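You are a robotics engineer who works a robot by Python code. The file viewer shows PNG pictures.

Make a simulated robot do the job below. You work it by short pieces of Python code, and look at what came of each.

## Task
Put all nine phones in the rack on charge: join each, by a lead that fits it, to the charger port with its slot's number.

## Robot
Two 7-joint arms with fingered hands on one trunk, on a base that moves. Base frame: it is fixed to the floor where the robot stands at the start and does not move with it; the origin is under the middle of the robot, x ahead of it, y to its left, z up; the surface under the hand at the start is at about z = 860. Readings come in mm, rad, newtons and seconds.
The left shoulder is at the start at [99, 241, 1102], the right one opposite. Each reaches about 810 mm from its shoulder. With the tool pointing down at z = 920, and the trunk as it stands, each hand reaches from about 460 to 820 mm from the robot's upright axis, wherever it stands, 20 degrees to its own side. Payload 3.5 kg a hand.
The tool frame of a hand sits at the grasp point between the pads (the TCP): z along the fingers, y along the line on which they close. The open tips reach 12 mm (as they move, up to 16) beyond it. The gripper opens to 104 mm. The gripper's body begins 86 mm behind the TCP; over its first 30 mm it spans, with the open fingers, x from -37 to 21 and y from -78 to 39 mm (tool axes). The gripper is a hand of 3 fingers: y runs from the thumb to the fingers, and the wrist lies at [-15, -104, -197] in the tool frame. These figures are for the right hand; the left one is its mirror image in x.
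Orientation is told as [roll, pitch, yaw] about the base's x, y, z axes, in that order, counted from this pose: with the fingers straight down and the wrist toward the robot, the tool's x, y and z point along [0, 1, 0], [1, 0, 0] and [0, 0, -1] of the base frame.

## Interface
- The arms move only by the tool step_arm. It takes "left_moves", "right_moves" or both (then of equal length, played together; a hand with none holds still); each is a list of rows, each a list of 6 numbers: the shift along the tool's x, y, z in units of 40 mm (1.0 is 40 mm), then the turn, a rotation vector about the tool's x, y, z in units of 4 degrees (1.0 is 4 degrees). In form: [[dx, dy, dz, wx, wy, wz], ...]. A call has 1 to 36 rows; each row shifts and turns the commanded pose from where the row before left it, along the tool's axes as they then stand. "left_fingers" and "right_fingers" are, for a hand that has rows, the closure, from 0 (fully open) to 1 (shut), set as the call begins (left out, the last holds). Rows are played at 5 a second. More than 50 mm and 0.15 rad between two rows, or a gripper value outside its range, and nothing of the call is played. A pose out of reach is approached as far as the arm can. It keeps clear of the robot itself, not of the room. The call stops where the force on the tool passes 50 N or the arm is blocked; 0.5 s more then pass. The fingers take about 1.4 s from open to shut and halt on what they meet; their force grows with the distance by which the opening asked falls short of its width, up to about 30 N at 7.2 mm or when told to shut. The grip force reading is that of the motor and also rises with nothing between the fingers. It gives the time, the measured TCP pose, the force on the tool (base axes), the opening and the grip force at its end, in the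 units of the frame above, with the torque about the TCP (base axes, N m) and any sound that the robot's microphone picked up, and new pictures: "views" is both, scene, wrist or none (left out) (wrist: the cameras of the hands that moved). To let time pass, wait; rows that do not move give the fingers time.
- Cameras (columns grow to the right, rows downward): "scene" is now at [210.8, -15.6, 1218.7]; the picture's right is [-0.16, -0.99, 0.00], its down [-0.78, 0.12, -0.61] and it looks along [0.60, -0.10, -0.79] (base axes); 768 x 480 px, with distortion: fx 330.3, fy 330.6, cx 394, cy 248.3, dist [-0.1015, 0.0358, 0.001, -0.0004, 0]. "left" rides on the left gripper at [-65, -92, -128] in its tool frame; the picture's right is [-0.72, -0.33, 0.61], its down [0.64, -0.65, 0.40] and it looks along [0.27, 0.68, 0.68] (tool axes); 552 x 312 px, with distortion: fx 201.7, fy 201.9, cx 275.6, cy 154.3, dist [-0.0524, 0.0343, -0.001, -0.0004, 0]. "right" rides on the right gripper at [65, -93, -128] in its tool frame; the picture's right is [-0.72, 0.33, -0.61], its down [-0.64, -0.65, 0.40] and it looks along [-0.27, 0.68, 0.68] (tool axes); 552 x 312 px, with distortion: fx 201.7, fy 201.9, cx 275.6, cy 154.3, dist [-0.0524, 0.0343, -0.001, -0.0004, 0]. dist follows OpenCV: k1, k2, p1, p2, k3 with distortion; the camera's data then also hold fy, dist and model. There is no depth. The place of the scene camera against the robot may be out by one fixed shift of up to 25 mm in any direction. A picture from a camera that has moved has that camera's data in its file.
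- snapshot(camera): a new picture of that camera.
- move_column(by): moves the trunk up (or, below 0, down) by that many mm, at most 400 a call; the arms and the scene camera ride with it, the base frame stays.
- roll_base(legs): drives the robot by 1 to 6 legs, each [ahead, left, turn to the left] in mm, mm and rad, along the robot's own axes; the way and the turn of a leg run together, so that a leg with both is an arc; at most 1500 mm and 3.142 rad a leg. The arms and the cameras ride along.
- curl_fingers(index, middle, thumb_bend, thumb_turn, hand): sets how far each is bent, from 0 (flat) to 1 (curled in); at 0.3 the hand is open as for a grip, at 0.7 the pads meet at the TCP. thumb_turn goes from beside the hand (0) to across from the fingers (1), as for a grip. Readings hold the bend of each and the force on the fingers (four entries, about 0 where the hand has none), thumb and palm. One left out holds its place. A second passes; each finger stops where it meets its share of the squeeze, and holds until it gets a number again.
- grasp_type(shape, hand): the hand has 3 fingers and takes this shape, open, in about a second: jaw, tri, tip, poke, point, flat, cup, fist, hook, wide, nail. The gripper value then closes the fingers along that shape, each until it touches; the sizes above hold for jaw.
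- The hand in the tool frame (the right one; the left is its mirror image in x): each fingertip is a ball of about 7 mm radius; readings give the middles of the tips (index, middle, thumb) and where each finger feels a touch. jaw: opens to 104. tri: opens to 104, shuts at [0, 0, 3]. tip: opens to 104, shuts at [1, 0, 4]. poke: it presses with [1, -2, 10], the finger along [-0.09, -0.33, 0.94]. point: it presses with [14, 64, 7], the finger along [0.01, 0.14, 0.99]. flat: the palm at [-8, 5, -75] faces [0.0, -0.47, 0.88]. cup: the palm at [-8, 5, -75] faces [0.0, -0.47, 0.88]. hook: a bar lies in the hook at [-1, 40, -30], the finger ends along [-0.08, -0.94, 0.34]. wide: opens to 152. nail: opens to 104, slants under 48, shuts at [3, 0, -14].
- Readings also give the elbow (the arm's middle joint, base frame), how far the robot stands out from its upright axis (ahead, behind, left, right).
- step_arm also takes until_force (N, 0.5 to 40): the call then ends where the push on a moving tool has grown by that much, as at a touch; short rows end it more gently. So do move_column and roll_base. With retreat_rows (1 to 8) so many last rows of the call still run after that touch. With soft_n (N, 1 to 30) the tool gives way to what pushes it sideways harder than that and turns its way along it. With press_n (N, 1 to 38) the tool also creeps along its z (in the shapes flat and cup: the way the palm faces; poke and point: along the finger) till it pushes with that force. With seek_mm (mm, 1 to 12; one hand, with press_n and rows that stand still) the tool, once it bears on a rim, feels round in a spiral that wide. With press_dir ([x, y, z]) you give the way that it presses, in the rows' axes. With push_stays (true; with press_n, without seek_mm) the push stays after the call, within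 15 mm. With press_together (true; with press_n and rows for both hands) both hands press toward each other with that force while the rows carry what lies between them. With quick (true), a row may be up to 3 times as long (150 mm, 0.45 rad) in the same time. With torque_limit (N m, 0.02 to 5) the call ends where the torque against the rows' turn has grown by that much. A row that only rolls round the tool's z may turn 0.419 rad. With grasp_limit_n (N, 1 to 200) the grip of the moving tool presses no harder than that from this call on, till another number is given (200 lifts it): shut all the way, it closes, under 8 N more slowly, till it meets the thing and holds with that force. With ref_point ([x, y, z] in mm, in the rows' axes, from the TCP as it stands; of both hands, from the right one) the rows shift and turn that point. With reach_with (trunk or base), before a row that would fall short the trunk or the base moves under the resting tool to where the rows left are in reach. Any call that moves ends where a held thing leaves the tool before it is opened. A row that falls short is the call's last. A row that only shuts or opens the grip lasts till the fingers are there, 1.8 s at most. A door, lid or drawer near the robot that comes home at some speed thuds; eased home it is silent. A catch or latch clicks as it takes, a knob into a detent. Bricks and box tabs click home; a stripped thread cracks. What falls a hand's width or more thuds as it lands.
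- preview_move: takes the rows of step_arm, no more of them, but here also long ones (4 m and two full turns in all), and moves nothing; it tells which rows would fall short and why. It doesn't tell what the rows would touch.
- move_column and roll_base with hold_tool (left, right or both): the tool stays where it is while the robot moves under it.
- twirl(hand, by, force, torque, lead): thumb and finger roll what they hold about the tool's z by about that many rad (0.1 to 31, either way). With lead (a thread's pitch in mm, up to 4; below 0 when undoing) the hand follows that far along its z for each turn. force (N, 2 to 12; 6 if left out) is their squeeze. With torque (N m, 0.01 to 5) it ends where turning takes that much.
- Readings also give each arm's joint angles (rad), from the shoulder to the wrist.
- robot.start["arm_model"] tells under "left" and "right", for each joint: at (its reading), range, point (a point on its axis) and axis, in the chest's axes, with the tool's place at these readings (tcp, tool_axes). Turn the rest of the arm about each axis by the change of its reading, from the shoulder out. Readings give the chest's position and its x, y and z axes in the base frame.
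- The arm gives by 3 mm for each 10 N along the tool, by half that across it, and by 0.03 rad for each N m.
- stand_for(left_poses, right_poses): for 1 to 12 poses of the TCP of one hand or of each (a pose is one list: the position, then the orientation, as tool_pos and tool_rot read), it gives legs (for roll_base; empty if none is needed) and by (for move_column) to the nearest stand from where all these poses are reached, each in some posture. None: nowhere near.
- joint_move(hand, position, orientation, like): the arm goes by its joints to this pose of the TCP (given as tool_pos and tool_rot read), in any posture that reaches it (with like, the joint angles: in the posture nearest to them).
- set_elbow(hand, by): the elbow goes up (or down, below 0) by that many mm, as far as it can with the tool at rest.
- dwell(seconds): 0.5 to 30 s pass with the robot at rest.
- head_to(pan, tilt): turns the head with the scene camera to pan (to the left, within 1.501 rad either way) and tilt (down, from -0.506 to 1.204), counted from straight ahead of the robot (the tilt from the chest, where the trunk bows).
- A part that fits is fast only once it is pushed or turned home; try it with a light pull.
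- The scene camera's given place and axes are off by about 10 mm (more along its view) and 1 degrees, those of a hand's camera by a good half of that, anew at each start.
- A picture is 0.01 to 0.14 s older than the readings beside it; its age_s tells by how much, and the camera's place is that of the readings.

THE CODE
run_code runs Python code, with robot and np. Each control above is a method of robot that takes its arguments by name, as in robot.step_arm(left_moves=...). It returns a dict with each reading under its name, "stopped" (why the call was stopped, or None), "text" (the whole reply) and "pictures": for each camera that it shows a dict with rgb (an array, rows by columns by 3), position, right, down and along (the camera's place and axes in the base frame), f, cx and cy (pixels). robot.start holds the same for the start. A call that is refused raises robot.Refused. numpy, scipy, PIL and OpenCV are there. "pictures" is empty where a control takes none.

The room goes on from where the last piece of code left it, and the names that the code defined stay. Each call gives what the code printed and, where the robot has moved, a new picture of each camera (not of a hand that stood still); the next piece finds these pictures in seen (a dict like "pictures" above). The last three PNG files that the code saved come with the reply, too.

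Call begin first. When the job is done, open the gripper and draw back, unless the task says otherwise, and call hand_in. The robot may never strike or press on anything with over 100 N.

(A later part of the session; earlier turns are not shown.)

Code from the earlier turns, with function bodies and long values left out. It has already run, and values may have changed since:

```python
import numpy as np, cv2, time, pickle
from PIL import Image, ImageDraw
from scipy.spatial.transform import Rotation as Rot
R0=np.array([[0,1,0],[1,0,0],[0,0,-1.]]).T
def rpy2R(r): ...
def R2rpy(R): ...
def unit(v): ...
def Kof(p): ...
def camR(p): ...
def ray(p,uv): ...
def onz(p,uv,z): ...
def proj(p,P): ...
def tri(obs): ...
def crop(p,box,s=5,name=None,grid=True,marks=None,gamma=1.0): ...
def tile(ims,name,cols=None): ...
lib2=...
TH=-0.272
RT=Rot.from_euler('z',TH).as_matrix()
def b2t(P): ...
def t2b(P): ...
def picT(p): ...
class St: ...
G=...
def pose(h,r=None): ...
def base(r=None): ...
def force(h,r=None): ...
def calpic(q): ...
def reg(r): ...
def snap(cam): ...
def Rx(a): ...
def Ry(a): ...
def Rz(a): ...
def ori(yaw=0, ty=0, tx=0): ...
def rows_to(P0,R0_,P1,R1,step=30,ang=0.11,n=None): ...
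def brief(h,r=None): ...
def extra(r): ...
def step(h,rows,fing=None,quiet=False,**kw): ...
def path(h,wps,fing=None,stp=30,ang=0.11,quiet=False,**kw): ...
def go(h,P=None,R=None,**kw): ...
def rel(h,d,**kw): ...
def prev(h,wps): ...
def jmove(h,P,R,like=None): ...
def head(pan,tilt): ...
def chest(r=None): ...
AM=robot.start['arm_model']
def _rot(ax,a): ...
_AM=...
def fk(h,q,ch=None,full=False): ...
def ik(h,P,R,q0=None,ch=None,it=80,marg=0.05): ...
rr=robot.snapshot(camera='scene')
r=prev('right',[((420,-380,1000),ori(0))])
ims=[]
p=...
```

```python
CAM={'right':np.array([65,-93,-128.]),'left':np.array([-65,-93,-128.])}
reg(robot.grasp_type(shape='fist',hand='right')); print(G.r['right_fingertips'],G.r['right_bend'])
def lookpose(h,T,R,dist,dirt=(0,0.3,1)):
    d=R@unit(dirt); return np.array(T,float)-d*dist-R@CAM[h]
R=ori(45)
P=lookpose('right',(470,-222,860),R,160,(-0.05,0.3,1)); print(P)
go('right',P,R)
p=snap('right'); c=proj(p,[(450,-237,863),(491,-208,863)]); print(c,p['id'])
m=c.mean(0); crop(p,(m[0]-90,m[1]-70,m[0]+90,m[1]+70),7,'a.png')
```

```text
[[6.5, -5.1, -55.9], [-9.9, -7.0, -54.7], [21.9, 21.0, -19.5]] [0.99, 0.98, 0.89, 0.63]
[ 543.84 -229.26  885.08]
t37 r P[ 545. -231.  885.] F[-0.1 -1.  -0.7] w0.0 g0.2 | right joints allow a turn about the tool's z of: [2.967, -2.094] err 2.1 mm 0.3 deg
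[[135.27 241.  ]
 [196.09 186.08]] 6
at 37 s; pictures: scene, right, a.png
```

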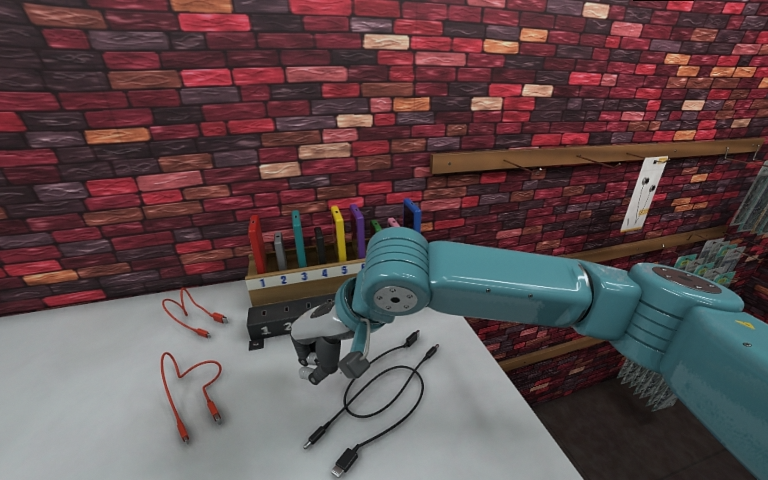

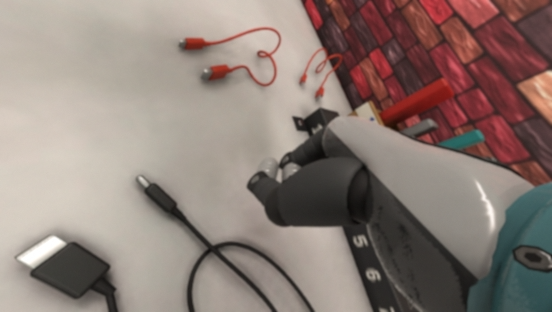

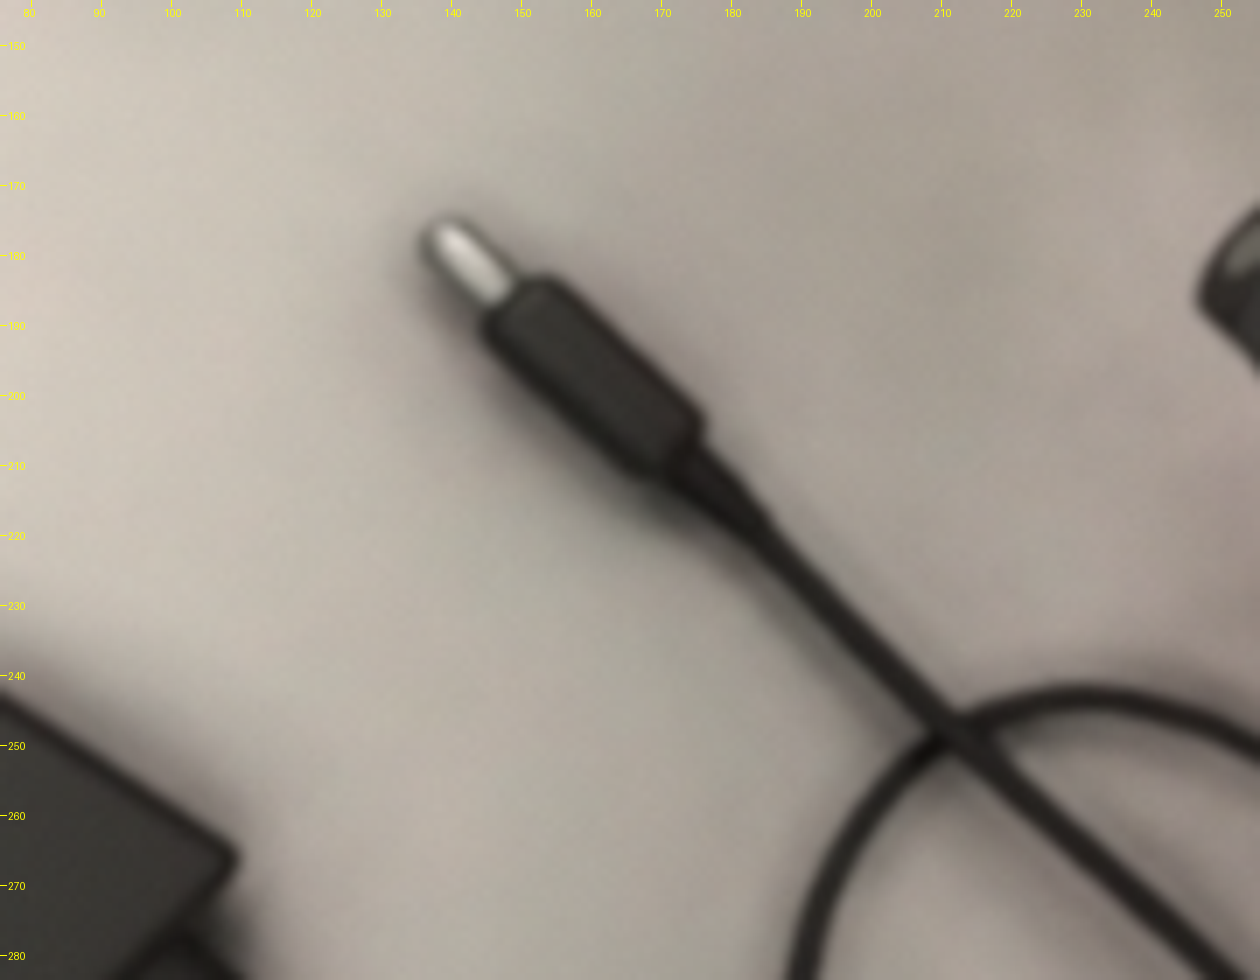

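```python
rel('right',(0,0,80))
ids=[]
for P,R in [((560,-330,1000),ori(20)),((560,-400,1060),ori(-20,0,20)),((600,-300,1100),ori(60,0,10)),((520,-420,960),ori(-10,20,0)),((540,-450,1080),ori(10,-25,25)),((480,-480,1080),ori(50,10,-10))]:
    r=go('right',P,R,quiet=True); step('right',[[0]*6]*2,quiet=True); print(brief('right')[:60], r['err']); ids.append(snap('right')['id'])
reg(robot.grasp_type(shape='fist',hand='left'))
for P,R in [((560,0,1000),ori(-20)),((560,-100,1060),ori(20,0,20)),((600,-130,1100),ori(-60,0,10)),((520,-60,960),ori(10,-20,0)),((540,0,1080),ori(-10,25,25)),((480,100,1080),ori(-50,-10,-10))]:
    r=go('left',P,R,quiet=True); step('left',[[0]*6]*2,quiet=True); print(brief('left')[:60], r['err']); ids.append(snap('left')['id'])
tile([Image.fromarray(G.pics[i]['rgb']) for i in ids],'a.png',3)
print(ids)
```

```text
t38 r P[ 543.7 -230.7  966.9] F[ 0.1  0.1 -0.3] w0.0 g0.0 | right joints allow a turn about the tool's z of: [2.793, -1.92] err 2.3 mm 0.1 deg
t40 r P[ 561.  -330.7 1000.8] F[ 0.7 -0.4  0.4] w0.0 g0.1 |  1.751535566770458
t43 r P[ 559.6 -398.9 1059.3] F[ 0.2 -1.3  0.5] w0.0 g0.1 |  1.4666132115094075
t46 r P[ 600.3 -301.1 1100.4] F[ 0.8 -0.8 -0.4] w0.0 g0.1 |  1.2839436226663419
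t50 r P[ 519.3 -418.9  958.5] F[-0.6 -0.2 -0.2] w0.0 g0.1 |  2.094834738032826
t52 r P[ 540.9 -449.2 1081.4] F[-0.5 -0.7 -0.1] w0.0 g0.1 |  1.8267636024989329
t56 r P[ 479.9 -479.8 1079.1] F[ 0.2 -0.5 -0.2] w0.0 g0.2 |  0.9290469376341128
t60 l P[ 558.7    0.1 1001.5] F[-0.3 -0.5  0.2] w0.0 g0.1 |  1.8600442606899006
t63 l P[ 561.9 -100.8 1060.1] F[-1.4  0.3  0.1] w0.0 g0.1 |  1.913452555888911
t66 l P[ 598.4 -129.3 1099.9] F[-0.3 -0.1  0.5] w0.0 g0.0 |  1.8767250769042707
t70 l P[518.2 -60.8 959.7] F[-0.8 -0.  -0.3] w0.0 g0.0 | lef 0.47745002482704474
t73 l P[ 540.7    0.4 1079.6] F[-0.  -0.3  0.5] w0.0 g0.0 |  2.69487258833604
t76 l P[ 480.9   99.8 1081.1] F[-0.6  0.3 -0.9] w0.0 g0.0 |  1.7064326854317746
[7, 8, 9, 10, 11, 12, 13, 14, 15, 16, 17, 18]
at 76 s; pictures: scene, right, left, a.png
```

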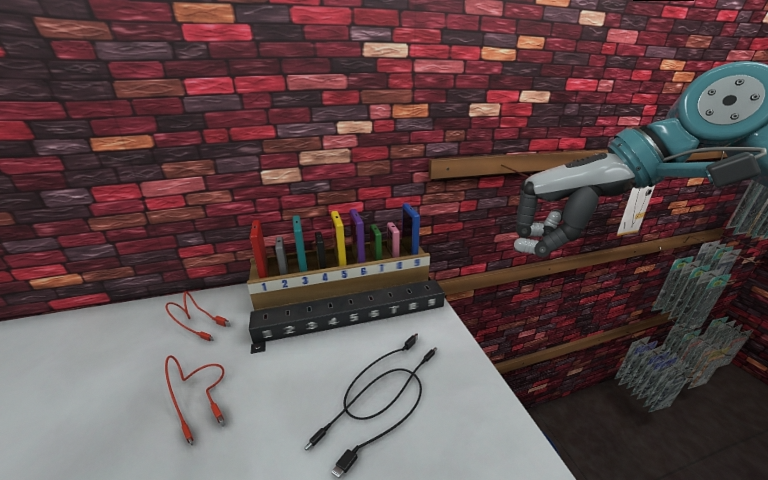

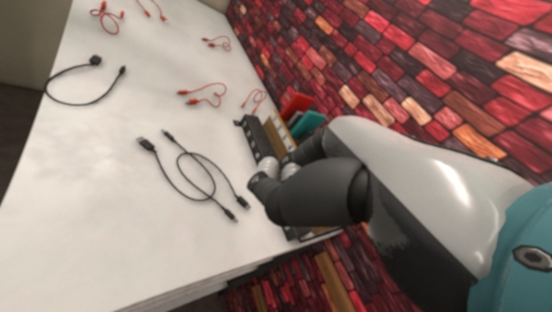

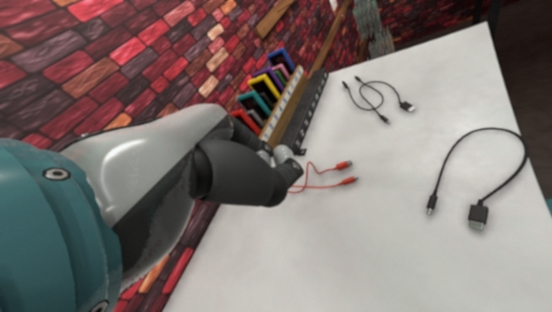

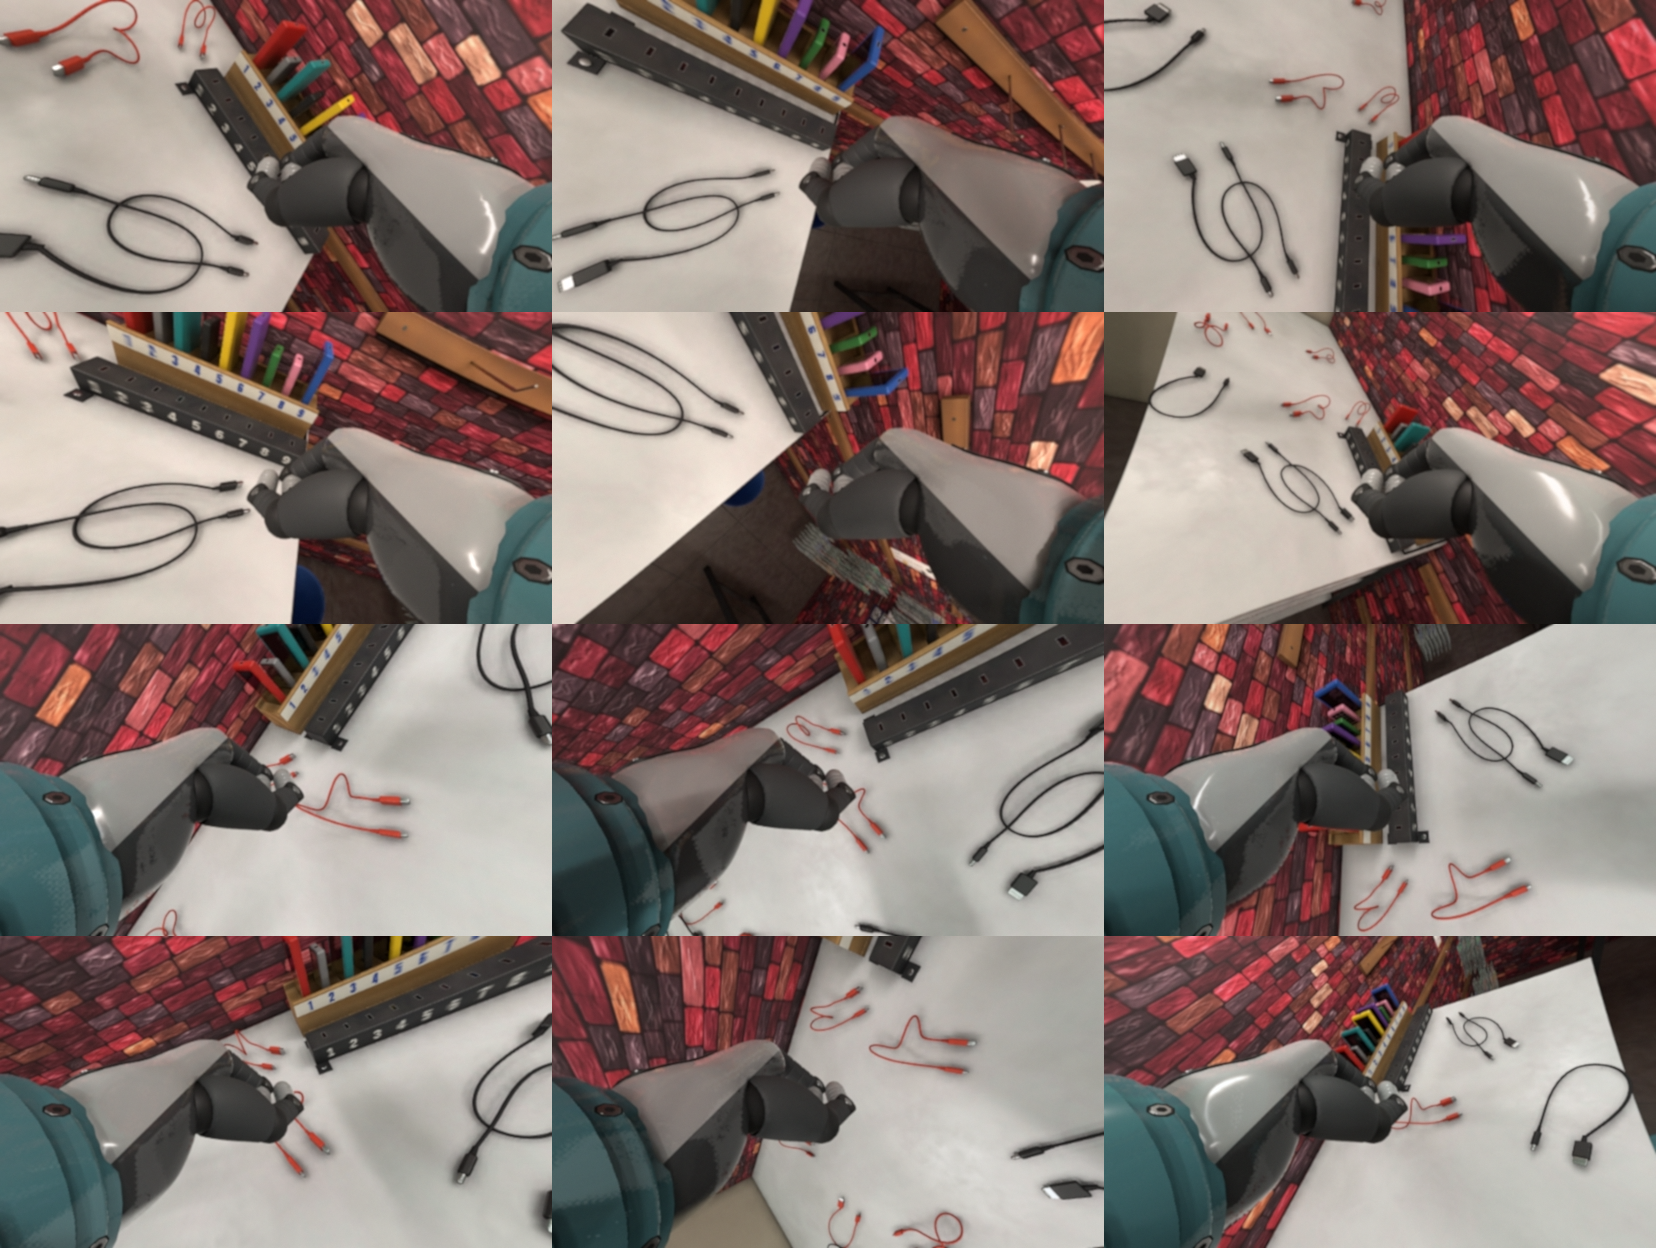

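```python
for pan,tilt in [(-0.1,0.65),(0.3,0.8),(-0.5,0.8),(0.1,0.35),(0,1.0)]:
    head(pan,tilt); time.sleep(0.2); ids.append(snap('scene')['id'])
ids=[6]+ids
lib3=r'''
from scipy.optimize import least_squares
def handmask(p):
    h,w=p['rgb'].shape[:2]; m=np.full((h,w),255,np.uint8)
    if p['cam']!='scene':
        poly=np.array([[235,150],[320,105],[400,115],[552,170],[552,312],[370,312],[340,240],[255,240]])
        if p['cam']=='left': poly[:,0]=551-poly[:,0]
        cv2.fillPoly(m,[poly.astype(np.int32)],0)
    return m
def rectify(p,O,ex,ey,W,H,mask=False):
    # pixel (i,j) of the output is O+i*ex+j*ey
    I,J=np.meshgrid(np.arange(W),np.arange(H)); X=np.array(O,float)+I[...,None]*np.array(ex,float)+J[...,None]*np.array(ey,float)
    X=X.reshape(-1,3); Q=(X-p['position'])@camR(p)
    uv=proj(p,X); bad=(Q[:,2]<=0)|(np.hypot(Q[:,0],Q[:,1])>1.75*Q[:,2]); uv[bad]=-100
    uv=uv.reshape(H,W,2).astype(np.float32)
    out=cv2.remap(p['rgb'],uv[...,0],uv[...,1],cv2.INTER_CUBIC)
    if mask: return out,cv2.remap(handmask(p),uv[...,0],uv[...,1],cv2.INTER_NEAREST)
    return out
def topview(p,u0,u1,v0,v1,z,s=4,name=None,marks=None,gamma=1.0,st=None):
    # u upward, v to the left
    a=rectify(p,(u1,v1,z),(0,-1/s,0),(-1/s,0,0),int((v1-v0)*s),int((u1-u0)*s))
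    if gamma!=1: a=(255*(a/255.)**gamma).astype(np.uint8)
    im=Image.fromarray(a); d=ImageDraw.Draw(im); st=st or (10 if s>=4 else 20 if s>=2 else 50)
    for v in range(int(v0//st+1)*st,int(v1),st): X=(v1-v)*s; d.line([X,0,X,7],fill=(0,255,255)); d.text((X-10,8),str(v),fill=(0,255,255))
    for u in range(int(u0//st+1)*st,int(u1),st): Y=(u1-u)*s; d.line([0,Y,7,Y],fill=(0,255,255)); d.text((9,Y-5),str(u),fill=(0,255,255))
    if marks is not None:
        for m in marks: X=(v1-m[1])*s; Y=(u1-m[0])*s; d.ellipse([X-2,Y-2,X+2,Y+2],outline=(0,255,0))
    if name: im.save(name)
    return im
'''
open('lib3.py','w').write(lib3); exec(lib3)
def feats(p,planes):
    sift=cv2.SIFT_create(contrastThreshold=0.02); out=[]
    for O,ex,ey,W,H in planes:
        a,m=rectify(p,O,ex,ey,W,H,True); m=cv2.erode(m,np.ones((15,15),np.uint8))
        g=cv2.GaussianBlur(cv2.cvtColor(a,cv2.COLOR_RGB2GRAY),(0,0),1.0)
        k,d=sift.detectAndCompute(g,m)
        if d is None: out.append(None); continue
        xy=np.array([q.pt for q in k]); X=np.array(O)+xy[:,:1]*np.array(ex)+xy[:,1:]*np.array(ey)
        out.append((X,proj(p,X),d))
    return out
planes=[((880,400,1300),(0,-2,0),(0,0,-2),600,220),((860,300,862),(0,-1.3,0),(-1.3,0,0),600,420)]
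F={i:feats(G.pics[i],planes) for i in ids}
M=[]
for a in ids:
  for b in ids:
    if b<=a: continue
    for k in range(2):
        fa,fb=F[a][k],F[b][k]
        if fa is None or fb is None or len(fb[0])<2: continue
        D=np.linalg.norm(fa[2][:,None]-fb[2][None],axis=2) if len(fa[0])*len(fb[0])<3e5 else np.sqrt(np.maximum((fa[2]**2).sum(1)[:,None]+(fb[2]**2).sum(1)[None]-2*fa[2]@fb[2].T,0))
        far=np.linalg.norm(fa[0][:,None]-fb[0][None],axis=2)>55
        D[far]=500; o=np.argsort(D,1)[:,:2]; 
        for i,(j,j2) in enumerate(o):
            if D[i,j]<230 and D[i,j]<0.65*D[i,j2]: M.append((a,b,k,fa[1][i],fb[1][j]))
from collections import Counter
print(len(M),Counter((G.pics[m[0]]['cam'],G.pics[m[1]]['cam'],m[2]) for m in M))
```

```text
8613 Counter({('scene', 'scene', 0): 2786, ('right', 'scene', 0): 1393, ('left', 'scene', 0): 1388, ('scene', 'scene', 1): 936, ('right', 'left', 0): 488, ('right', 'scene', 1): 325, ('left', 'scene', 1): 296, ('right', 'left', 1): 239, ('left', 'left', 0): 225, ('right', 'right', 1): 216, ('right', 'right', 0): 178, ('left', 'left', 1): 143})
at 83 s; pictures: scene
```

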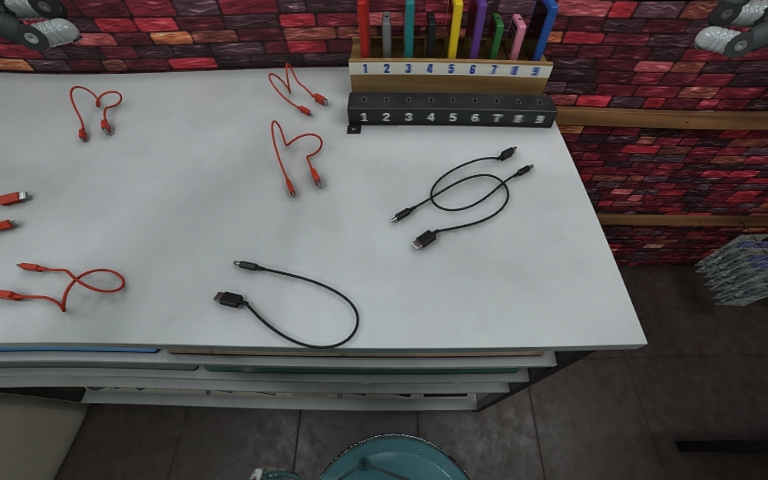

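```python
rng=np.random.default_rng(0)
MM=[m for m in M if not (G.pics[m[0]]['cam']=='scene' and G.pics[m[1]]['cam']=='scene' and rng.random()>0.25)]
def ncoord(p,uv):
    n=cv2.undistortPointsIter(np.array(uv,float).reshape(-1,1,2),Kof(p),np.array(p['dist'],float),None,None,(3,50,1e-9)).reshape(-1,2)[0]; return unit([n[0],n[1],1])
idx={i:k for k,i in enumerate(ids)}
A_=np.array([idx[m[0]] for m in MM]); B_=np.array([idx[m[1]] for m in MM]); K_=np.array([m[2] for m in MM])
NA=np.array([ncoord(G.pics[m[0]],m[3]) for m in MM]); NB=np.array([ncoord(G.pics[m[1]],m[4]) for m in MM])
RAW=[(G.pics[i]['raw']['position'],camR(G.pics[i]['raw']),G.pics[i]['cam']) for i in ids]
off={'left':0,'right':6,'scene':12}
def cams(x):
    Ps=[];Rs=[]
    for k,(P,R,c) in enumerate(RAW):
        o=x[off[c]:off[c]+6]; P2=P+R@o[:3]+(x[18:21] if c=='scene' else 0); R2=R@Rot.from_rotvec(o[3:]/1000).as_matrix()
        if len(x)>24: e=x[24+6*k:30+6*k]; P2=P2+e[:3]; R2=Rot.from_rotvec(e[3:]/1000).as_matrix()@R2
        Ps.append(P2);Rs.append(R2)
    return np.array(Ps),np.array(Rs)
def resid(x,raw=False):
    Ps,Rs=cams(x)
    n=np.where(K_[:,None]==0,np.array([1,x[22]/1000,0]),np.array([0,0,1.])); d0=np.where(K_==0,x[21],x[23])
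    da=np.einsum('nij,nj->ni',Rs[A_],NA); db=np.einsum('nij,nj->ni',Rs[B_],NB)
    ta=(d0-(Ps[A_]*n).sum(1))/(da*n).sum(1); tb=(d0-(Ps[B_]*n).sum(1))/(db*n).sum(1)
    Xa=Ps[A_]+da*ta[:,None]; Xb=Ps[B_]+db*tb[:,None]
    e=(Xa-Xb); e=np.where(K_[:,None]==0,e[:,1:],e[:,:2])/((ta+tb)/2/300)[:,None]
    if raw: return e
    pr=np.r_[x[0:3]/5,x[3:6]/10,x[6:9]/5,x[9:12]/10,x[12:15]/10,x[15:18]/17,x[18:21]/15]
    if len(x)>24: pr=np.r_[pr,(x[24:].reshape(-1,6)/np.array([.4,.4,.4,1.2,1.2,1.2])).ravel()]
    nr=np.linalg.norm(e,axis=1,keepdims=True)+1e-9; s=SC; w=np.sqrt(np.log1p((nr/s)**2))*s/nr
    return np.r_[(e*w).ravel()/2,pr]
x=np.zeros(24); x[21]=880; x[23]=862
for SC in (10,3,1.2):
    x=least_squares(resid,x).x; e=np.linalg.norm(resid(x,True),axis=1); print(np.round(x,1),np.median(e))
x=least_squares(resid,np.r_[x,np.zeros(6*len(ids))],max_nfev=15).x; e=np.linalg.norm(resid(x,True),axis=1); print(np.round(x[:24],1),np.median(e)); print(np.round(x[24:].reshape(-1,6),1))
XC=x
```

```text
[ -7.7  -2.3  -6.  -15.   -2.4   1.8   6.5  -9.    0.7   4.9   7.2  -0.4  -2.3  -2.9 -18.9  -2.    0.3  -2.2  -4.4  -0.3  -9.5 882.7   1.3 865. ] 0.6653766267007559
[ -7.   -1.7  -5.9 -14.1  -3.9   1.8   6.   -8.5   0.9   5.9   8.   -0.1  -2.7  -2.4 -19.1  -0.4   0.4  -2.3  -5.   -0.7 -10.  882.9   1.7 864. ] 0.6438332866672395
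[ -6.7  -1.5  -5.8 -13.6  -4.3   1.5   5.8  -8.2   1.    6.4   8.5  -0.1  -2.6  -2.1 -19.2   0.    0.1  -2.6  -5.3  -1.  -10.  883.1   1.5 863.5] 0.6332093277086888
[ -6.   -1.2  -5.7 -12.3  -5.6   2.4   6.2  -7.8   1.1   7.5   7.9  -0.4  -2.6  -1.4 -18.7   0.9   0.8  -1.4  -4.5  -0.4  -9.9 881.8   3.7 864.1] 0.39517309647265353
[[ 0.2 -0.6  0.1 -0.3 -0.8 -2.4]
 [-0.2  0.7 -0.3  0.5  1.5  2.3]
 [ 0.1 -0.3  0.2 -1.1 -0.4 -0.1]
 [-0.1 -0.  -0.   0.2  0.3 -0.2]
 [ 0.1 -0.1  0.3  0.8 -0.9 -1.2]
 [-0.2  0.1 -0.2  0.1  1.1  0.7]
 [ 0.2  0.1 -0.2 -0.5 -0.4  0.2]
 [ 0.2 -0.4  0.2 -0.2 -1.  -1.2]
 [ 0.   0.3 -0.3  0.1  0.5  0.6]
 [-0.1 -0.2 -0.1 -0.7  1.5  1.4]
 [ 0.   0.   0.1  0.8 -0.7 -0.6]
 [-0.2  0.1  0.2  0.3 -0.4  0.4]
 [-0.2  0.5 -0.2  1.6  0.  -0.2]
 [-0.1 -0.   0.  -0.1  0.1 -0. ]
 [ 0.   0.1 -0.   0.1 -0.4 -0.1]
 [ 0.   0.   0.1  0.3  0.   0. ]
 [-0.  -0.1 -0.  -0.7  0.2 -0.4]
 [ 0.   0.1 -0.   0.7 -0.1  0.1]]
at 83 s; pictures: none, as the robot has not moved
```

```python
def setcal(x):
    G.cal={'left':np.r_[x[0:3],x[3:6]/1000],'right':np.r_[x[6:9],x[9:12]/1000],'scene':np.r_[x[12:15],x[15:18]/1000,x[18:21]]}
    for i,p in enumerate(G.pics): G.pics[i]=calpic(p)
setcal(XC)
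def tipsW(p,h): P,R=p['tools'][h]; return P+p['tips'][h]@R.T
go('right',(420,-300,1080),ori(70),quiet=True); go('left',(420,-100,1080),ori(-70),quiet=True)
for h in ('left','right'):
    reg(robot.grasp_type(shape='tip',hand=h)); step(h,[[0]*6],fing=0.85,quiet=True)
head(0,0.4)
ps=snap('scene'); pr=snap('right'); pl=snap('left')
def circ(p,box,s,Xs,rad=7):
    im=crop(p,box,s); d=ImageDraw.Draw(im); box=[int(round(b)) for b in box]
    for X in Xs:
        v=unit(X-p['position']); a=unit(np.cross(v,[0.3,0.2,1])); b=np.cross(v,a); t=np.linspace(0,2*np.pi,24)
        uv=proj(p,X+rad*(np.cos(t)[:,None]*a+np.sin(t)[:,None]*b)); q=(uv-box[:2]+.5)*s
        for m in q: d.point(tuple(m),fill=(0,255,0)); d.point((m[0]+1,m[1]),fill=(0,255,0))
    return im
ims=[]
for p,h in ((ps,'left'),(ps,'right'),(pl,'left'),(pr,'right')):
    c=proj(p,p['tools'][h][0]); ims.append(circ(p,(c[0]-60,c[1]-50,c[0]+60,c[1]+40),5,tipsW(p,h)))
tile(ims,'a.png',2)
```

```text
at 94 s; pictures: scene, right, left, a.png
```

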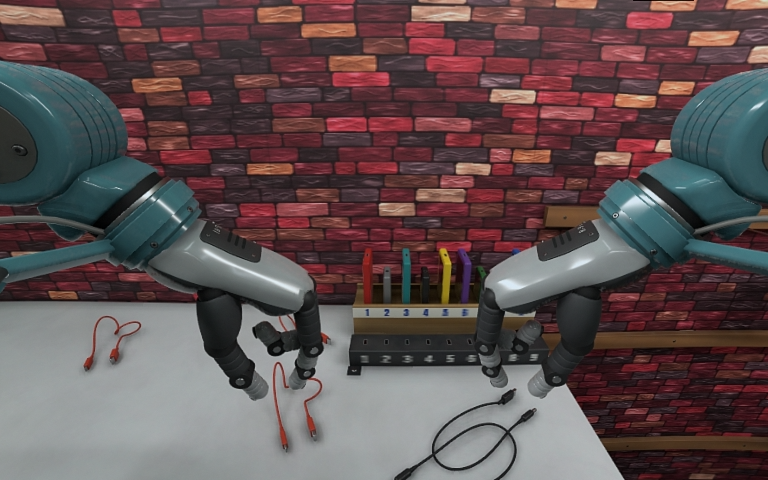

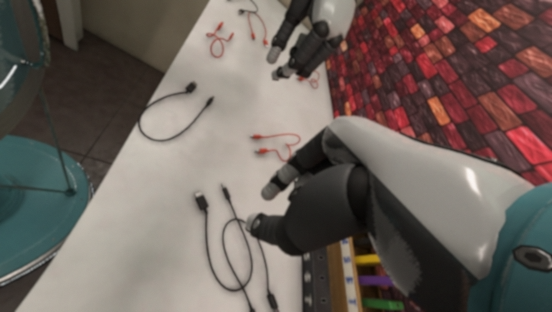

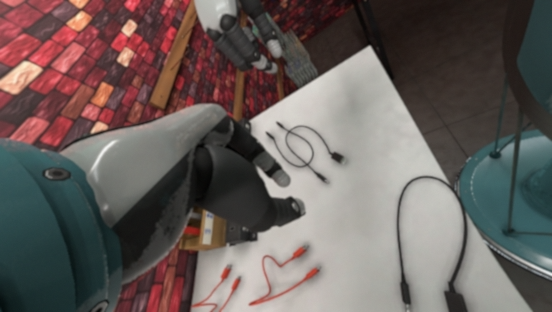

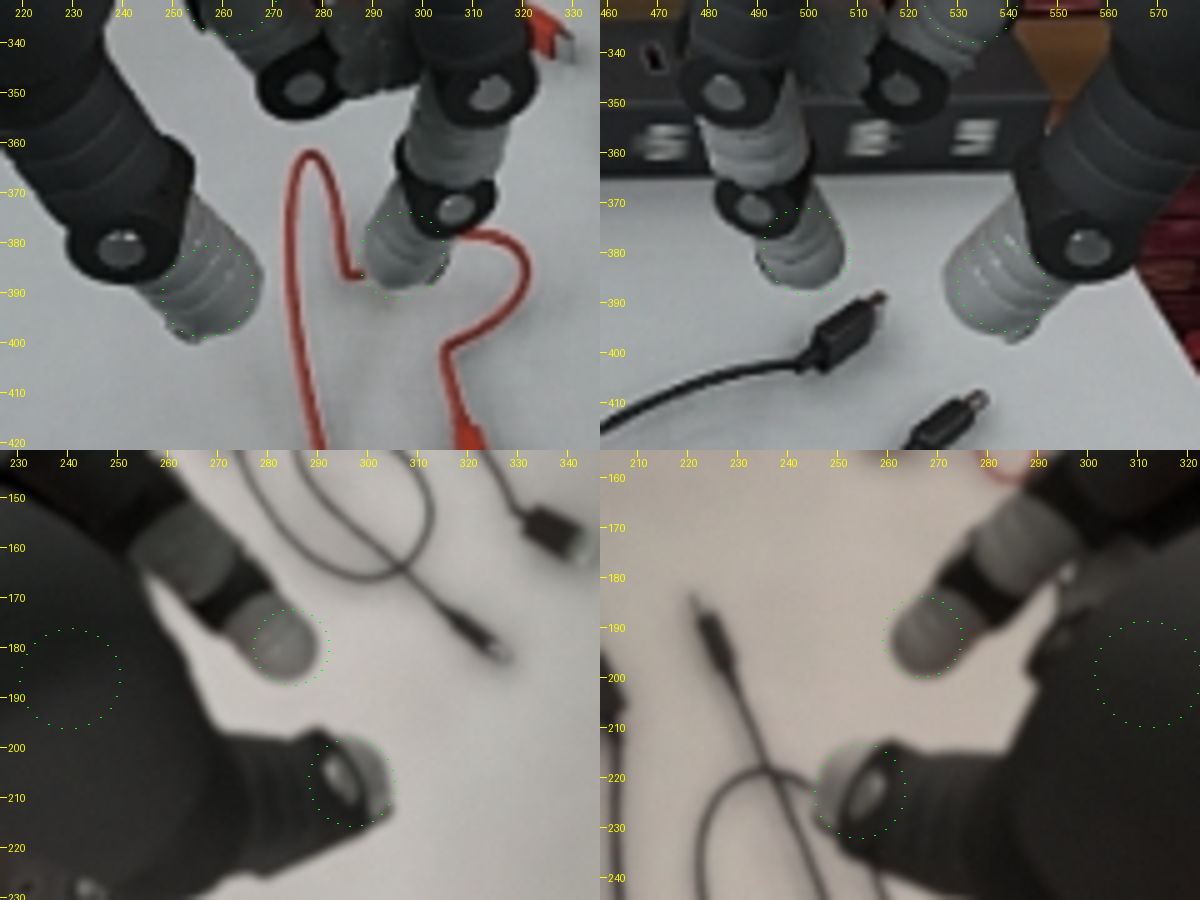

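```python
p0=G.pics[0]; print(p0['cam'])
chp=[(331.8,244),(352.8,243),(373.7,241.5),(394.7,240.6),(415,239.4),(435.3,238),(455.3,237),(474.8,236),(494.3,234.7)]
php=[(327.3,155.5),(349.3,172),(368.5,153.7),(389,170.5),(409,152),(429,151.7),(447,168.3),(465.5,167.7),(487,150.3)]
for z in (885,895): print(z,onz(p0,chp,z)[[0,4,8]])
for z in (980,1000,1020): print(z,onz(p0,php,z)[[0,1,4,8]])
ims=[topview(G.pics[i],660,780,-490,-110,895,s=2,gamma=0.6) for i in (0,8,9,15,14,23)]
tile(ims,'a.png',2)
```

```text
scene
885 [[ 718.28 -141.31  885.  ]
 [ 717.36 -298.51  885.  ]
 [ 717.93 -456.28  885.  ]]
895 [[ 704.43 -143.09  895.  ]
 [ 703.53 -295.98  895.  ]
 [ 704.09 -449.44  895.  ]]
980 [[ 920.16 -131.2   980.  ]
 [ 825.77 -180.45  980.  ]
 [ 921.62 -312.88  980.  ]
 [ 919.64 -494.29  980.  ]]
1000 [[ 867.77 -136.74 1000.  ]
 [ 780.37 -182.36 1000.  ]
 [ 869.13 -304.99 1000.  ]
 [ 867.29 -472.97 1000.  ]]
1020 [[ 815.38 -142.29 1020.  ]
 [ 734.96 -184.26 1020.  ]
 [ 816.63 -297.09 1020.  ]
 [ 814.94 -451.65 1020.  ]]
at 94 s; pictures: a.png
```

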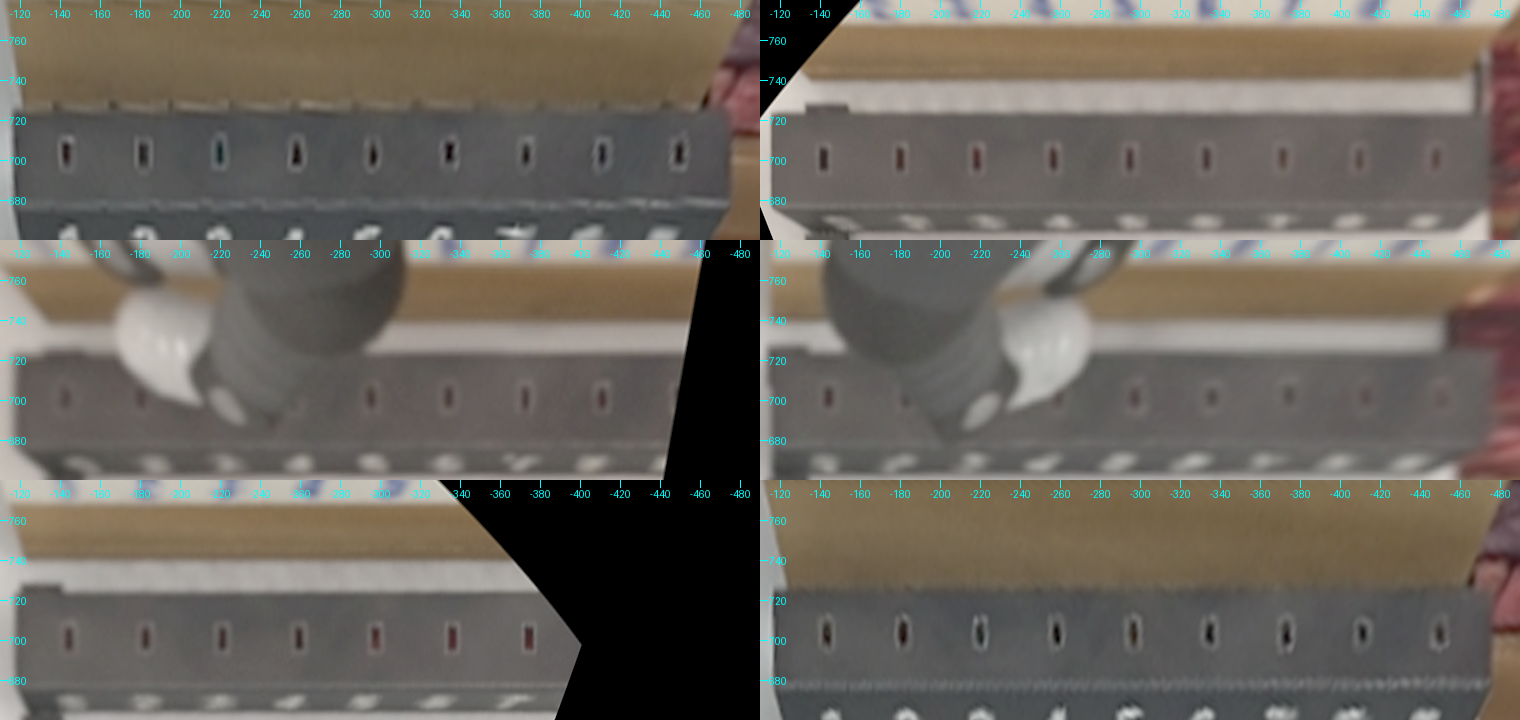

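```python
go('left',(450,100,1080),ori(-30),quiet=True)
reg(robot.grasp_type(shape='fist',hand='right'))
vi=[]
for P,R in [((700,-150,1090),ori(90,-25,0)),((700,-230,1090),ori(90,-25,0)),((700,-330,1090),ori(90,-25,0))]:
    print(prev('right',[(P,R)])['text'][:200])
for P,R in [((720,-120,1075),ori(90,0,0)),((720,-220,1075),ori(90,0,0)),((720,-320,1075),ori(90,0,0))]:
    r=go('right',P,R,quiet=True); step('right',[[0]*6]*2,quiet=True); print(brief('right')[:60], r['err']); vi.append(snap('right')['id'])
tile([crop(G.pics[i],(0,0,552,312),2,grid=False) for i in vi],'a.png',1); print(vi)
```

```text
right hand would fall short: row 3 (row 3: the arm is stretched; short by 7.0 mm and 0.017 rad; no clear posture reaches the last pose from here; it does with the base 100.0 mm ahead and 0.0 to the le
every row is in reach
right fingertips at the last pose, as now bent (base frame): [[584.0, -407.0, 1136.0], [598.0, -413.0, 1141.0], [593.0, -381.0, 1099.0]]
every row is in reach
right fingertips at the last pose, as now bent (base frame): [[558.0, -503.0, 1137.0], [572.0, -509.0, 1142.0], [567.0, -478.0, 1099.0]]
t102 r P[ 627.1 -174.5 1076.4] F[ 0.4 -0.8 -0.7] w95.8 g0.1  107.61446738322569
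t104 r P[ 628.9 -175.2 1074.9] F[-0.6  0.8 -0.1] w95.8 g0.0  101.40621003717501
t104 r P[ 629.6 -178.2 1075.9] F[ 0.5  0.9 -0.1] w95.8 g0.1  168.31923073897374
[33, 34, 35]
at 105 s; pictures: scene, right, left, a.png
```

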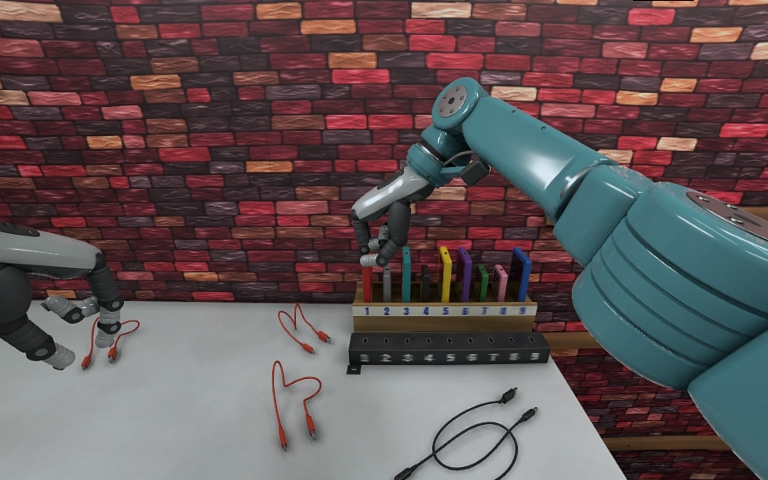

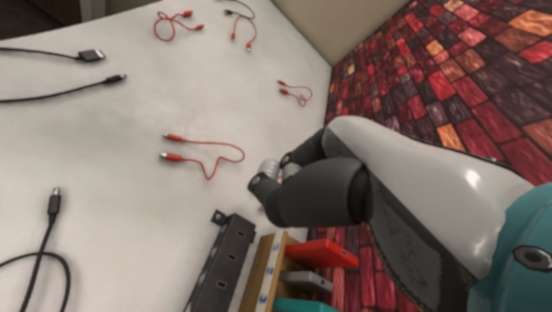

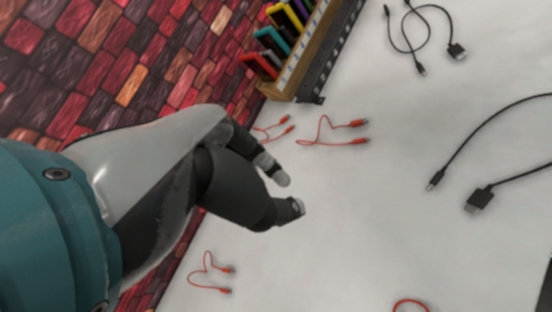

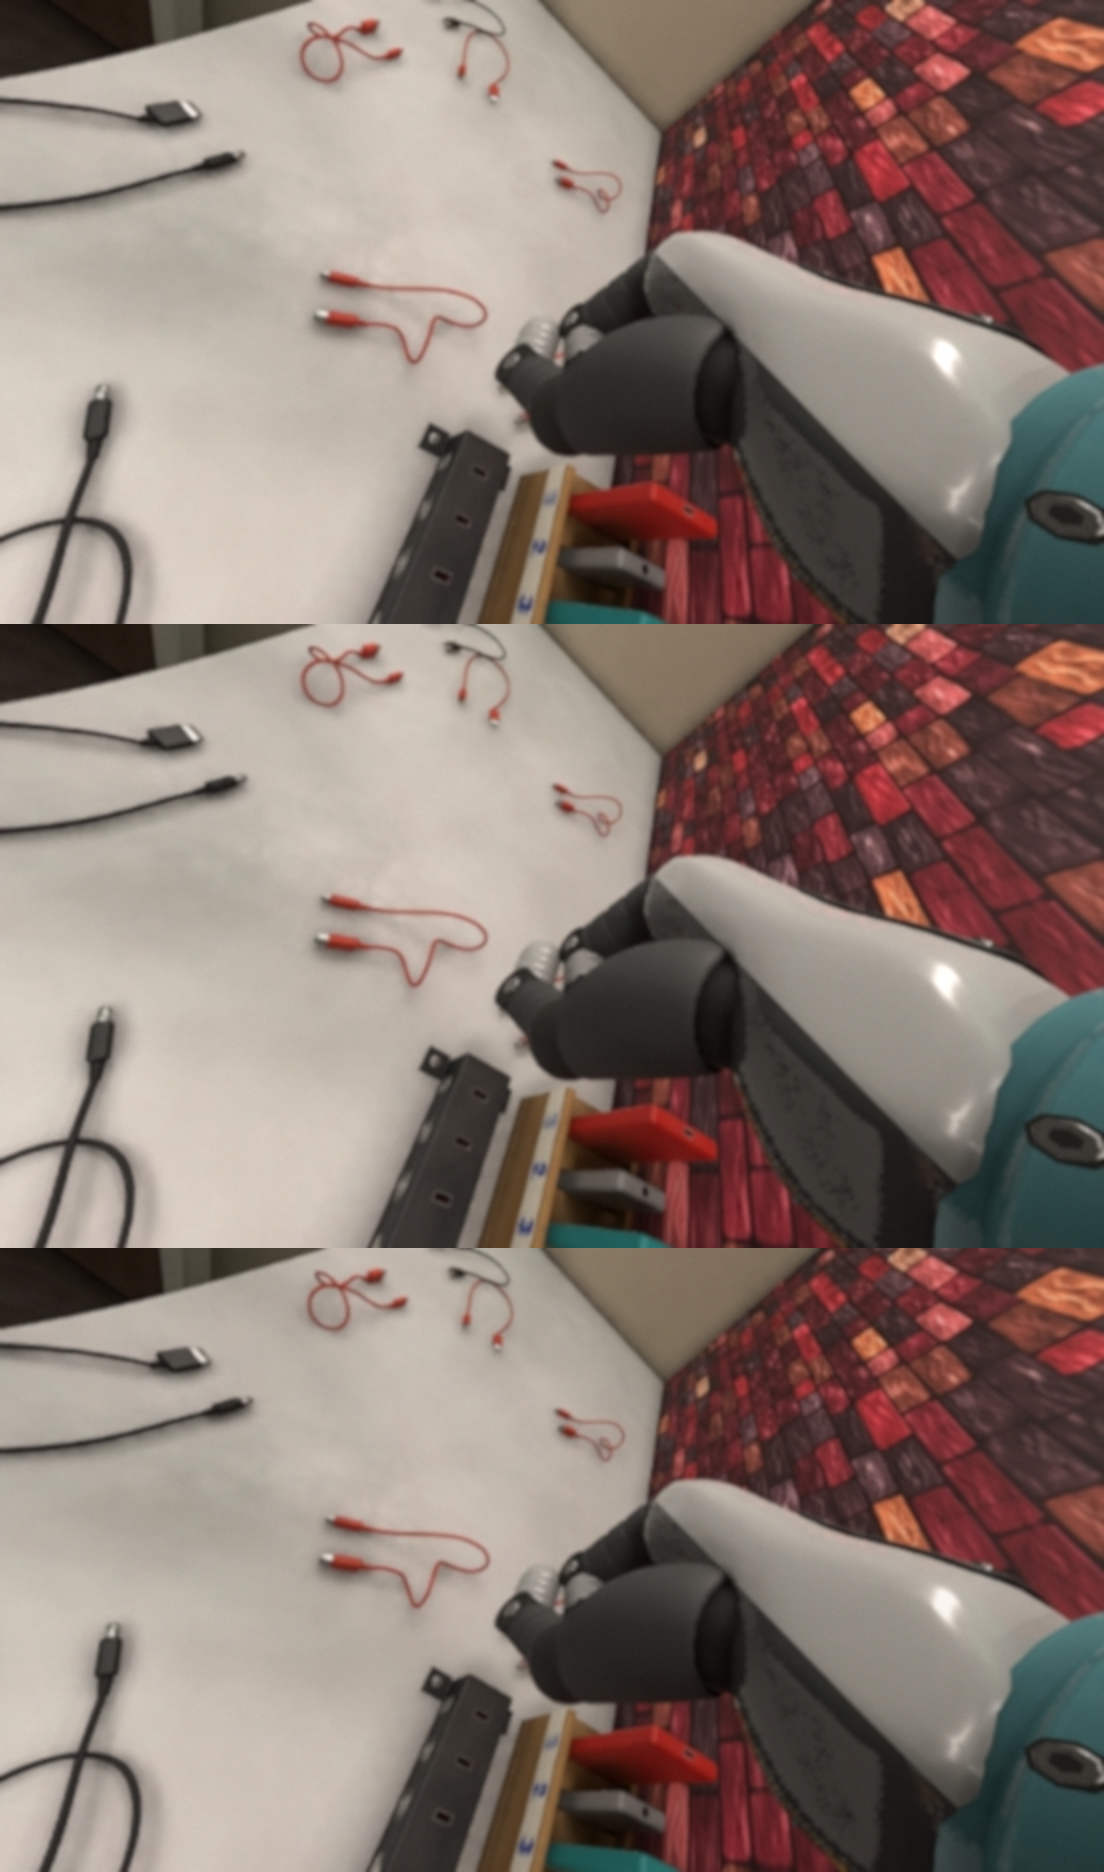

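```python
go('right',(520,-400,1120),ori(20))
go('left',(520,0,1120),ori(-20))
print(chest()[0],G.r['trunk travel left (down, up)'])
CH=[]
for by in (-60,-60,-60,180,100,100,-200):
    r=reg(robot.move_column(by=by)); c=chest(); CH.append(c)
    print(by,c[0],np.degrees(np.arcsin(c[1][2,0])).round(1),r['trunk travel left (down, up)'],r['stands out'],pose('right')[0],r['stopped'],extra(r)[:0])
```

```text
t107 r P[ 516.8 -399.5 1120.4] F[-0.7 -0.2  0.4] w95.8 g0.0 | right joints allow a turn about the tool's z of: [2.443, -1.92] err 3.2 mm 0.4 deg
t109 l P[ 520.     1.5 1120.3] F[ 1.2 -0.4  0.3] w15.2 g0.0 | left joints allow a turn about the tool's z of: [1.92, -2.443] err 1.5 mm 0.3 deg
[  78.41 -198.12 1108.4 ] [-200.0, 554.0]
-60 [ 103.81 -197.26 1044.7 ] -16.9 [-140.0, 614.0] [567.0, 240.0, 517.0, 520.0] [ 518.24 -401.22 1060.9 ] None 
-60 [ 131.59 -197.09  986.2 ] -21.4 [-80.0, 674.0] [567.0, 240.0, 504.0, 509.0] [ 519.28 -400.83 1000.4 ] None 
-60 [ 160.61 -197.3   927.1 ] -26.4 [-20.0, 734.0] [567.0, 240.0, 513.0, 514.0] [ 519.23 -399.91  940.5 ] None 
180 [  79.94 -197.28 1106.1 ] -12.8 [-200.0, 554.0] [567.0, 240.0, 492.0, 493.0] [ 518.76 -399.73 1119.  ] None 
100 [  46.46 -197.48 1207.3 ] -7.3 [-300.0, 454.0] [568.0, 240.0, 468.0, 470.0] [ 519.69 -400.82 1218.7 ] None 
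100 [  21.27 -197.96 1306.9 ] -3.5 [-400.0, 354.0] [568.0, 240.0, 450.0, 451.0] [ 519.34 -399.56 1319.2 ] None 
-200 [  77.8  -198.91 1109.2 ] -12.6 [-200.0, 554.0] [567.0, 240.0, 475.0, 477.0] [ 517.74 -399.8  1120.7 ] None
at 123 s; pictures: scene, right, left
```

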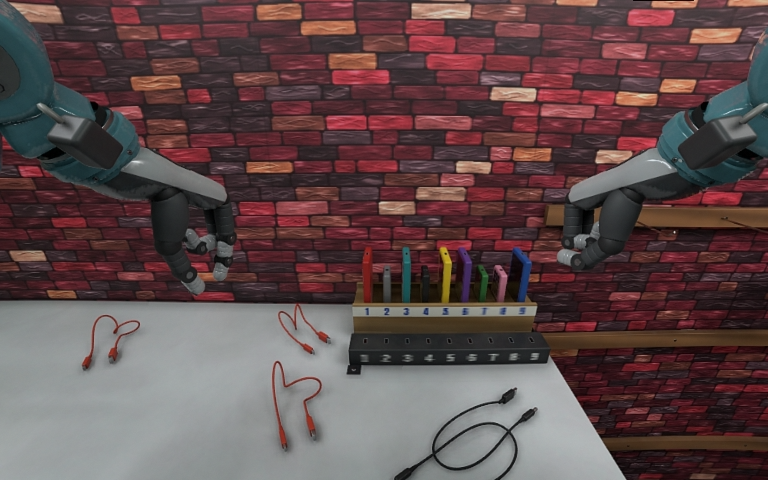

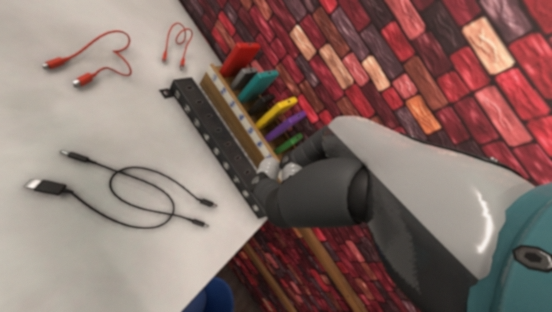

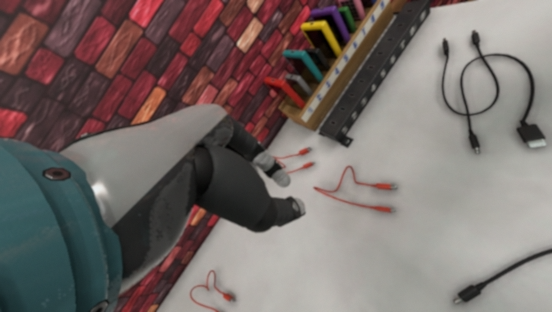

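```python
print([(p['id'],p['cam']) for p in G.pics if p['cam']=='scene'])
pd=G.pics[ids[-1]]
for z in (0,50,100,150): print('bottom',z,onz(pd,[(300,409),(476,411)],z).round(0).tolist(),'base',onz(pd,(395,434),z+50).round(0))
print(onz(pd,[(300,346),(645,345)],861))
crop(pd,(250,330,670,480),3,'a.png',gamma=0.6)
tile([crop(G.pics[i],(0,0,552,312),2,grid=False,gamma=0.7) for i in (G.pics[12]['id'],)],'b.png',1)
```

```text
[(0, 'scene'), (1, 'scene'), (2, 'scene'), (3, 'scene'), (4, 'scene'), (5, 'scene'), (19, 'scene'), (20, 'scene'), (21, 'scene'), (22, 'scene'), (23, 'scene'), (24, 'scene'), (25, 'scene'), (26, 'scene'), (27, 'scene'), (28, 'scene'), (29, 'scene'), (30, 'scene')]
bottom 0 [[317.0, 125.0, 0.0], [312.0, -478.0, 0.0]] base [ 241. -200.   50.]
bottom 50 [[312.0, 112.0, 50.0], [307.0, -466.0, 50.0]] base [ 239. -200.  100.]
bottom 100 [[307.0, 99.0, 100.0], [302.0, -455.0, 100.0]] base [ 236. -200.  150.]
bottom 150 [[301.0, 86.0, 150.0], [297.0, -443.0, 150.0]] base [ 234. -200.  200.]
[[ 290.52  -91.22  861.  ]
 [ 287.85 -486.44  861.  ]]
at 123 s; pictures: a.png, b.png
```

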